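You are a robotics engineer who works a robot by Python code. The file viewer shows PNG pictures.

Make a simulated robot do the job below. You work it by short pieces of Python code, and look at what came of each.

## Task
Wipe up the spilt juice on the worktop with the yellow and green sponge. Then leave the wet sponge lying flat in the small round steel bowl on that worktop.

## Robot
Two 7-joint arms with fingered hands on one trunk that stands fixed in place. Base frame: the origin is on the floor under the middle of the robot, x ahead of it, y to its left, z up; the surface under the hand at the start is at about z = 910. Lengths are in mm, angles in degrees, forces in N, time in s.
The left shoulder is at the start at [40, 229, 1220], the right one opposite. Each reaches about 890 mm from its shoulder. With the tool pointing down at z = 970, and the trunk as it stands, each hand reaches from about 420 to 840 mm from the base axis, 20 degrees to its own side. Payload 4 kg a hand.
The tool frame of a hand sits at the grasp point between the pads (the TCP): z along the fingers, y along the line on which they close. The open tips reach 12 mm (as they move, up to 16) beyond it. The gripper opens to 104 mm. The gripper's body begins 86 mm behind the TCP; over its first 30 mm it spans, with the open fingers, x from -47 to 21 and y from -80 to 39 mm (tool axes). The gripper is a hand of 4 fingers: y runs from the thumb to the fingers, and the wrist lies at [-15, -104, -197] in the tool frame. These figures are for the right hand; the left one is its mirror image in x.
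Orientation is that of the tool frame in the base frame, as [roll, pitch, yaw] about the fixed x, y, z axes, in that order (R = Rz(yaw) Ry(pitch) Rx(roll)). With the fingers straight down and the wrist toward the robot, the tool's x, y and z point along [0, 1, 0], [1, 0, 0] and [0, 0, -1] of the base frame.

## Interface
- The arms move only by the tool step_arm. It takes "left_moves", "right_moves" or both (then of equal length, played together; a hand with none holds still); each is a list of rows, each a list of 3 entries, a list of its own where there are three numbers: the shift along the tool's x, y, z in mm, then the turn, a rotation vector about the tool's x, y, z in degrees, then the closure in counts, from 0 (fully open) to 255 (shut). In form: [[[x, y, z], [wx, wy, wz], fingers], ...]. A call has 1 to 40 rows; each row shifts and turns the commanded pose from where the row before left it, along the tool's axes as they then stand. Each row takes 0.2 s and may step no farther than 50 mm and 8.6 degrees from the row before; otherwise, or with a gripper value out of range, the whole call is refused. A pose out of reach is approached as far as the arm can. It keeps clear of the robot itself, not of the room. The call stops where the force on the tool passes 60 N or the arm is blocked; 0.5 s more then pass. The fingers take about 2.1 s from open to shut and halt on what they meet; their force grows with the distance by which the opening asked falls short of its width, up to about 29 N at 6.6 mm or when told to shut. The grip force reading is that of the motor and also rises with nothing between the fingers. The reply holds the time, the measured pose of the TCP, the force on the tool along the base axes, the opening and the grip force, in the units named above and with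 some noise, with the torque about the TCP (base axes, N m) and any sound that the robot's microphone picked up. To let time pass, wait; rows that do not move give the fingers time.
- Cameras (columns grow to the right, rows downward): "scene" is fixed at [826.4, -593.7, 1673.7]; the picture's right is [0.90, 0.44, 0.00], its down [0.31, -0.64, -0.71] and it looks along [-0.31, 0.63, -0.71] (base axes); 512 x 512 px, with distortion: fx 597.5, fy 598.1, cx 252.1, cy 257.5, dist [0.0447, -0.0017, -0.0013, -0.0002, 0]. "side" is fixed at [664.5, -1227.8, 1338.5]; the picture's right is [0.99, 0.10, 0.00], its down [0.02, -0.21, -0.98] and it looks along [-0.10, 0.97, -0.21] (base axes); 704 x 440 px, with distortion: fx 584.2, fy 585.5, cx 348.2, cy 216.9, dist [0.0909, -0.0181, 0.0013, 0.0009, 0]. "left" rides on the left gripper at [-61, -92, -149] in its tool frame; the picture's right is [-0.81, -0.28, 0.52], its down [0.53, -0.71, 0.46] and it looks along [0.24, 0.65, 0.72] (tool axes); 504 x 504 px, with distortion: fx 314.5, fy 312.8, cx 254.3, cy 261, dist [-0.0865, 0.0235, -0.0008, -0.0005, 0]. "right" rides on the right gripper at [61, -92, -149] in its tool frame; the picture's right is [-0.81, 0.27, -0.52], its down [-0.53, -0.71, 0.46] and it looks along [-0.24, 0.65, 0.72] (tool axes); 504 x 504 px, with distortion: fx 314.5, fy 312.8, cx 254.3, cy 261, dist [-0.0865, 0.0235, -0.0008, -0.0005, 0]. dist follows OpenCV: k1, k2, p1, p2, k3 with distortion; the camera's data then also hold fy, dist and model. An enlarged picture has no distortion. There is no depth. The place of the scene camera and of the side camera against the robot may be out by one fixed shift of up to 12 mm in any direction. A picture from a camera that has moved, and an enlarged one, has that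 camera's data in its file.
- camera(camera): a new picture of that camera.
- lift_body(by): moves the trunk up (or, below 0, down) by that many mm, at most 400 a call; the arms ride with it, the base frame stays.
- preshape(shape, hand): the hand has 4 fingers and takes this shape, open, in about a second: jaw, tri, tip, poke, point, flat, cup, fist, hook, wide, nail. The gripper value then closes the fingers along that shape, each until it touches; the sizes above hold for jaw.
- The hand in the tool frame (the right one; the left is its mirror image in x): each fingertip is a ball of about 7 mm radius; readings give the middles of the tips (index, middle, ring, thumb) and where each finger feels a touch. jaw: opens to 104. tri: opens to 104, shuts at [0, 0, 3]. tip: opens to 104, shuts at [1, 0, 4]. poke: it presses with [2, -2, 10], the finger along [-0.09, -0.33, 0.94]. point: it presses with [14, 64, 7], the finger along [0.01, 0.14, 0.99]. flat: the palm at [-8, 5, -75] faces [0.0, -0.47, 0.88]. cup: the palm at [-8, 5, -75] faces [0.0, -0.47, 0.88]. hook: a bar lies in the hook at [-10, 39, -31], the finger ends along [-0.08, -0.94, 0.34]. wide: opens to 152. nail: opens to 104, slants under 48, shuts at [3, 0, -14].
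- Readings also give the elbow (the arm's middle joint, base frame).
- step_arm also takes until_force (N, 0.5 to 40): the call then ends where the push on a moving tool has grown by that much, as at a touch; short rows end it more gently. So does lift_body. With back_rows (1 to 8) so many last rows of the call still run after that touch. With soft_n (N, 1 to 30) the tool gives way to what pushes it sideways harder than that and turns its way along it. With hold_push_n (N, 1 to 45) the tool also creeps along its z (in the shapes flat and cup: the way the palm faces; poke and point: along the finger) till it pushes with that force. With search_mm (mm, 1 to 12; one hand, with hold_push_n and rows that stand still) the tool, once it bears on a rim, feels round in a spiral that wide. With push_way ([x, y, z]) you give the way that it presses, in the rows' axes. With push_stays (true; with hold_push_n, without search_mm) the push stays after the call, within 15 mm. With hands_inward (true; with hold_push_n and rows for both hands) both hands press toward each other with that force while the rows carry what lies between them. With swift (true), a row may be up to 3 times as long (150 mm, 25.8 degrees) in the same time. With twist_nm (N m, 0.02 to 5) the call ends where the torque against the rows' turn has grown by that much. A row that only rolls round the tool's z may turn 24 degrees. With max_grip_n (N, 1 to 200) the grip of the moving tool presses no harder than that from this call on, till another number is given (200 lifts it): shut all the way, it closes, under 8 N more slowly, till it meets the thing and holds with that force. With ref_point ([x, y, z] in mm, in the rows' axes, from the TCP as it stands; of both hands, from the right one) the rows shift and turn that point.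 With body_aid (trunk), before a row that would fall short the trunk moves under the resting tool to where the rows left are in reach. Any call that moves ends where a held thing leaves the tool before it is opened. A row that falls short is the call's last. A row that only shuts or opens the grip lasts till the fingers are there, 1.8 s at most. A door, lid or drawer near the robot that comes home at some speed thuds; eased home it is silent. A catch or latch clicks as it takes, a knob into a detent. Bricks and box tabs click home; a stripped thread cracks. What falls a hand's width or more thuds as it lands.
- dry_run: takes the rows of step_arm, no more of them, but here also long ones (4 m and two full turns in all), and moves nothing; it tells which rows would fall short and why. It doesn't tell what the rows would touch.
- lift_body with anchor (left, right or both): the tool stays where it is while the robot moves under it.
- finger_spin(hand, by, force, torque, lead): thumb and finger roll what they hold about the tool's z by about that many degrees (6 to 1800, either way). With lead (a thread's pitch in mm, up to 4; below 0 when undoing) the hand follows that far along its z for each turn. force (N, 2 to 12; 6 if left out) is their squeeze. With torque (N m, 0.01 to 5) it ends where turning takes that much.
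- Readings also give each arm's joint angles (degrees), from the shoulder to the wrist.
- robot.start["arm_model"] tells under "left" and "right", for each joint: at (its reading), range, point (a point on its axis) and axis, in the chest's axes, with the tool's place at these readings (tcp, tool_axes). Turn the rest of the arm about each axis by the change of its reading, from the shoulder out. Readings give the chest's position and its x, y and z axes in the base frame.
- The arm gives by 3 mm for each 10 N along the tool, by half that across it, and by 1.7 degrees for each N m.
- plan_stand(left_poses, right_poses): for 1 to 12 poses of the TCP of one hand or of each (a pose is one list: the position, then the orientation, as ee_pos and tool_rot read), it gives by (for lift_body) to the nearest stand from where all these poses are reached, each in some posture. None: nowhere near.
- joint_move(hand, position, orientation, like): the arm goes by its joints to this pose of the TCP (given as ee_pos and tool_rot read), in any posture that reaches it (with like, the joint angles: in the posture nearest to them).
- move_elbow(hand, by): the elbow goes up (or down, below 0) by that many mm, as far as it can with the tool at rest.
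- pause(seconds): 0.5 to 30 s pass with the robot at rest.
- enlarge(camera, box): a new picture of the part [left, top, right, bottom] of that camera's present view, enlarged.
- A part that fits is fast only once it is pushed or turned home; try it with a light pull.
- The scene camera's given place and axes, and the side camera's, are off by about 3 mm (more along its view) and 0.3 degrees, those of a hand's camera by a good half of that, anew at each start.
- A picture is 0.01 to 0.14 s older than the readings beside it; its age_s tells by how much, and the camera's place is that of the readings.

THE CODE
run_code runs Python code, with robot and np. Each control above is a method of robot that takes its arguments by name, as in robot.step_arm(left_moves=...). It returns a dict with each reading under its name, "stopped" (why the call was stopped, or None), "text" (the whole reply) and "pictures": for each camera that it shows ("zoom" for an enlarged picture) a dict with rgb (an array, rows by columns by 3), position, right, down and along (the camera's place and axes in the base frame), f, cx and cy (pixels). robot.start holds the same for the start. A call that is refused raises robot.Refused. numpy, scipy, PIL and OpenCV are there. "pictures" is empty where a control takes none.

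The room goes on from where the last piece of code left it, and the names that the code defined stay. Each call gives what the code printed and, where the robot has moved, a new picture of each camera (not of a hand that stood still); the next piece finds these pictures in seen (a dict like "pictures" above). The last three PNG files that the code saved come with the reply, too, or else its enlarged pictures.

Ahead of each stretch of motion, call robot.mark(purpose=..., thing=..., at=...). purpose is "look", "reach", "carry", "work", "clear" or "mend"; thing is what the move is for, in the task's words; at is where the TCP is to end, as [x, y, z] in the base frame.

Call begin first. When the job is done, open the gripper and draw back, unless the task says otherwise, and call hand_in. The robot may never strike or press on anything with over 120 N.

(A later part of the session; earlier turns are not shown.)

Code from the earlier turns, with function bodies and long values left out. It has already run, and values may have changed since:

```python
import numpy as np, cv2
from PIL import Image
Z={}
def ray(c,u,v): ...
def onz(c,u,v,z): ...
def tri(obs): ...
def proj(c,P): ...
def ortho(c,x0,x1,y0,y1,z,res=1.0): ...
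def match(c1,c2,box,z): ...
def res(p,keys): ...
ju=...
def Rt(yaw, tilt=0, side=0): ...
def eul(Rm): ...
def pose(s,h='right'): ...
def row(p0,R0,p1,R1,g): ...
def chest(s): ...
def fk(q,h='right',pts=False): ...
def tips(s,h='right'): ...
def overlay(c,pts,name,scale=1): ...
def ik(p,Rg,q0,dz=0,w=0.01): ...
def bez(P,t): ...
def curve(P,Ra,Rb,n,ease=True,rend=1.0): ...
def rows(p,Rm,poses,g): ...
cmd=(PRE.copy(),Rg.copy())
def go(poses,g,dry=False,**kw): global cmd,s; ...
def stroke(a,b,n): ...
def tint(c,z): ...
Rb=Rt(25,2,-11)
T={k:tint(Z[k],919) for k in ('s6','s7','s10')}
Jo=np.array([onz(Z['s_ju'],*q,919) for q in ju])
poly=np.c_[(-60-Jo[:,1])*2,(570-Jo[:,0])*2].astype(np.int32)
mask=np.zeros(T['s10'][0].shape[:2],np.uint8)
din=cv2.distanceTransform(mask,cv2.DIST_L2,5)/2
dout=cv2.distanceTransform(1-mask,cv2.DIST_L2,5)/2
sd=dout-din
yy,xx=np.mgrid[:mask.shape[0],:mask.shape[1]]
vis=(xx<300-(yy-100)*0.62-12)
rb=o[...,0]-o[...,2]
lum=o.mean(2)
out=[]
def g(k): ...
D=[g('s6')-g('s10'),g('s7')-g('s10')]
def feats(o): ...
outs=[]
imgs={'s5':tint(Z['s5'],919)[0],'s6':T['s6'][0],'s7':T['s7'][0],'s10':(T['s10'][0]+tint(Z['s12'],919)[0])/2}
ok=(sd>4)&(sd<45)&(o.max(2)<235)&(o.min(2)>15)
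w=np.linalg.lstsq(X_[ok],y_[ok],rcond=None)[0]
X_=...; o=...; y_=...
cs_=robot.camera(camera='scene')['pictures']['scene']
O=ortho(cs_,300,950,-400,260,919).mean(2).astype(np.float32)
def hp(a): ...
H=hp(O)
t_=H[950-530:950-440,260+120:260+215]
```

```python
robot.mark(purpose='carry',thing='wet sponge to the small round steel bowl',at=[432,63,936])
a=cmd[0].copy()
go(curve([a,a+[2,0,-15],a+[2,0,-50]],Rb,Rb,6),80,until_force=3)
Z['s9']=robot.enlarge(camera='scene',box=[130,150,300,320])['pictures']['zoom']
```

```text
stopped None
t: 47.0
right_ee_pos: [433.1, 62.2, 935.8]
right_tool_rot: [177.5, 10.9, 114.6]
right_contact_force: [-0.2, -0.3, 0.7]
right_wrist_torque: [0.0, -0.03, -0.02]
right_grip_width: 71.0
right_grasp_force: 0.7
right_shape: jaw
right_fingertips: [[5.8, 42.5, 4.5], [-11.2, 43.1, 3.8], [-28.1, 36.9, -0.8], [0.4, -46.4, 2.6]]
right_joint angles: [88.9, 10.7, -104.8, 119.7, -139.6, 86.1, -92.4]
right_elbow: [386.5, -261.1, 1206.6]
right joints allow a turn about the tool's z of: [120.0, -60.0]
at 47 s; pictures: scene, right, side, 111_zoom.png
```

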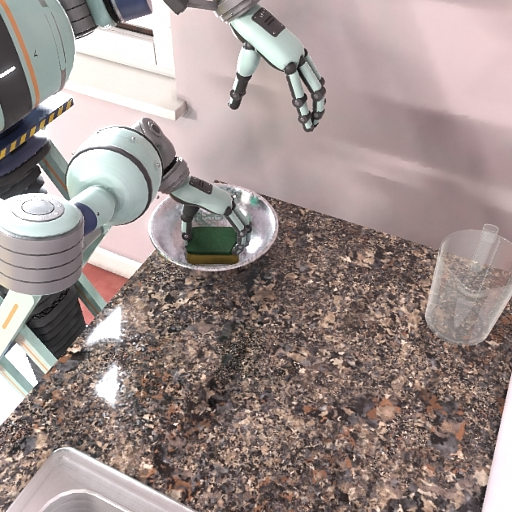

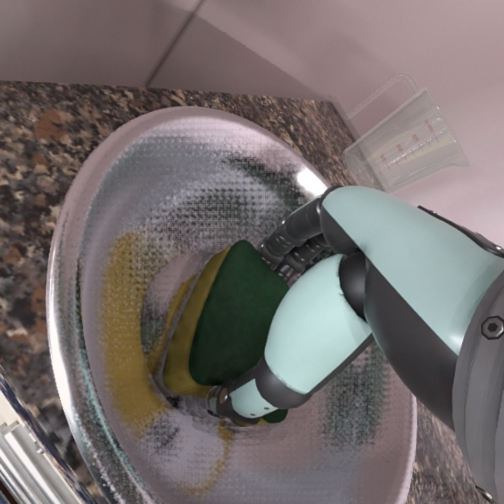

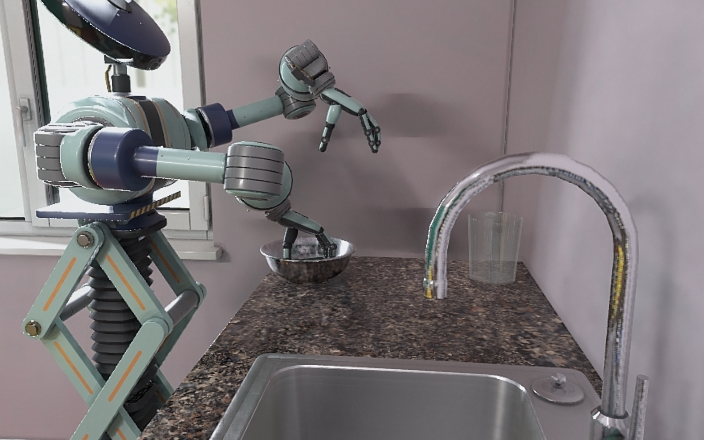

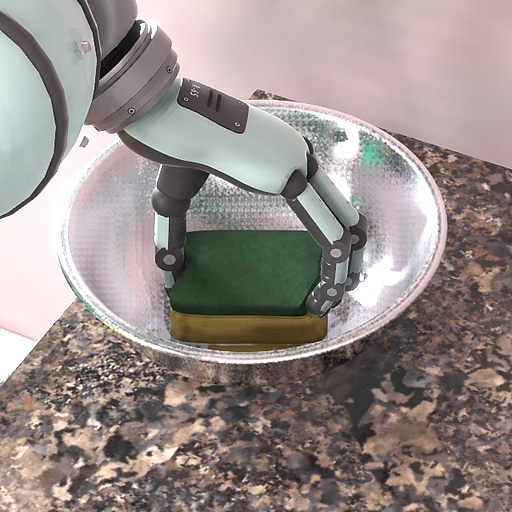

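```python
a=cmd[0].copy()
END=np.array([500,-130,1110.])
robot.mark(purpose='clear',thing='wet sponge in the steel bowl',at=END.tolist())
up=[(a,Rb),(a+[0,0,4],Rb),(a+[0,0,14],Rb),(a+[0,0,32],Rb)]
out=curve([a+[0,0,32],a+[0,0,120],[450,10,1090],END],Rb,Rt(10,2,-5),9,ease=False)
out=out[:-1]+[((out[-2][0]*0.3+END*0.7),out[-1][1]),out[-1]]
path=up+out
gs=[8,4]+[0]*(len(path)-2)
d=go(path,gs,dry=True)
if 'every row' in d['text']:
    go(path,gs)
    Z['s9']=robot.enlarge(camera='scene',box=[130,150,300,320])['pictures']['zoom']
    Z['l9']=robot.enlarge(camera='left',box=[300,300,504,504])['pictures']['zoom']
    Z['d9']=robot.enlarge(camera='side',box=[240,220,380,335])['pictures']['zoom']
```

```text
every row is in reach
right fingertips at the last pose, as now bent (base frame): [[537.0, -119.0, 1108.0], [541.0, -135.0, 1109.0], [538.0, -152.0, 1114.0], [451.0, -140.0, 1106.0]]
stopped None
t: 51.0
right_ee_pos: [499.0, -129.4, 1110.1]
right_tool_rot: [177.7, 4.8, 99.8]
right_contact_force: [-0.2, 0.3, 0.8]
right_wrist_torque: [0.0, 0.01, 0.02]
right_grip_width: 99.5
right_grasp_force: 0.1
right_shape: jaw
right_fingertips: [[7.4, 57.7, 3.3], [-11.0, 58.7, 4.0], [-27.5, 59.6, -0.3], [0.5, -60.4, 0.7]]
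right_joint angles: [103.1, 45.6, -87.6, 126.7, -115.0, 85.2, -109.4]
right_elbow: [295.1, -453.2, 1279.6]
right joints allow a turn about the tool's z of: [310.0, -40.0]
at 51 s; pictures: scene, right, side, 115_zoom.png, 116_zoom.png, 117_zoom.png
```

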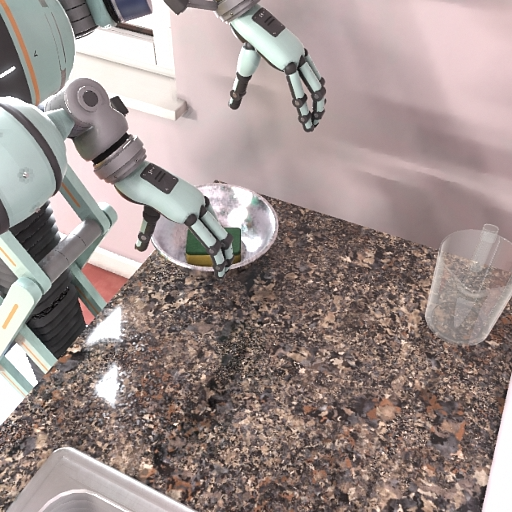

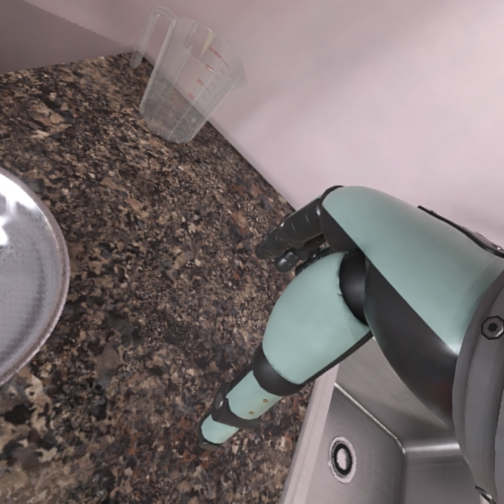

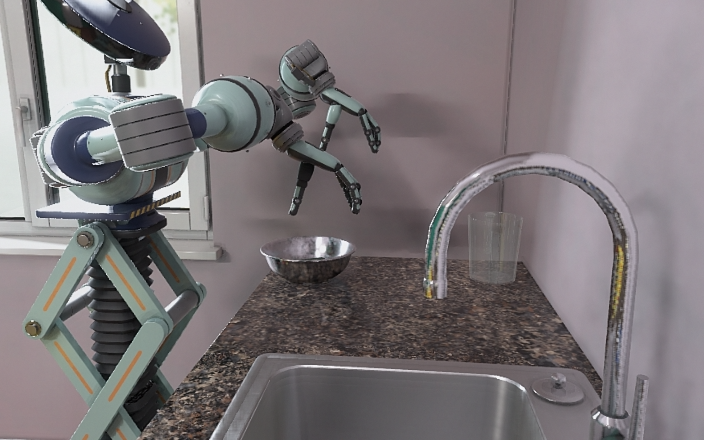

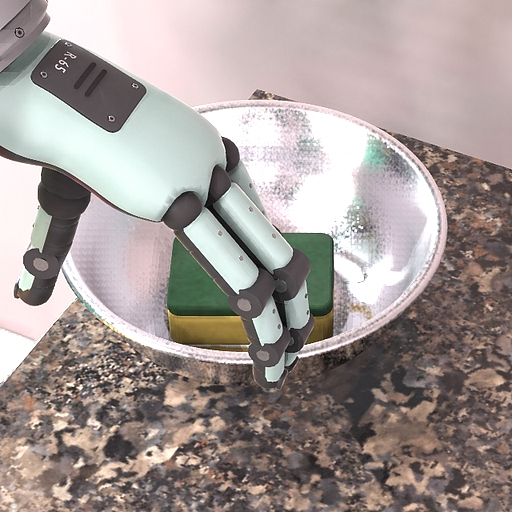

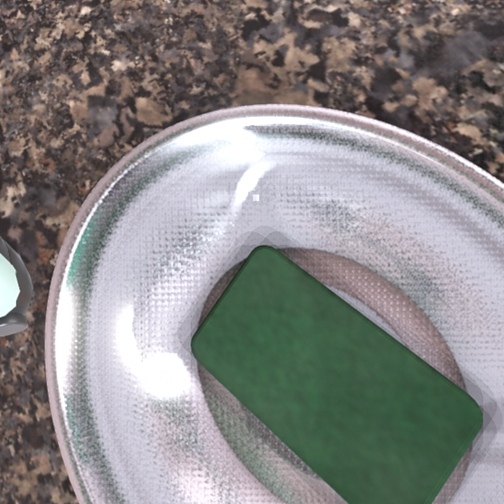

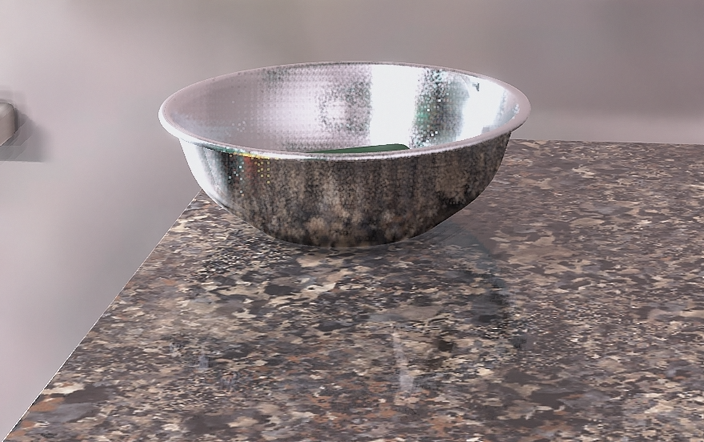

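Request:
hand_in()

```text
Handed in.
```

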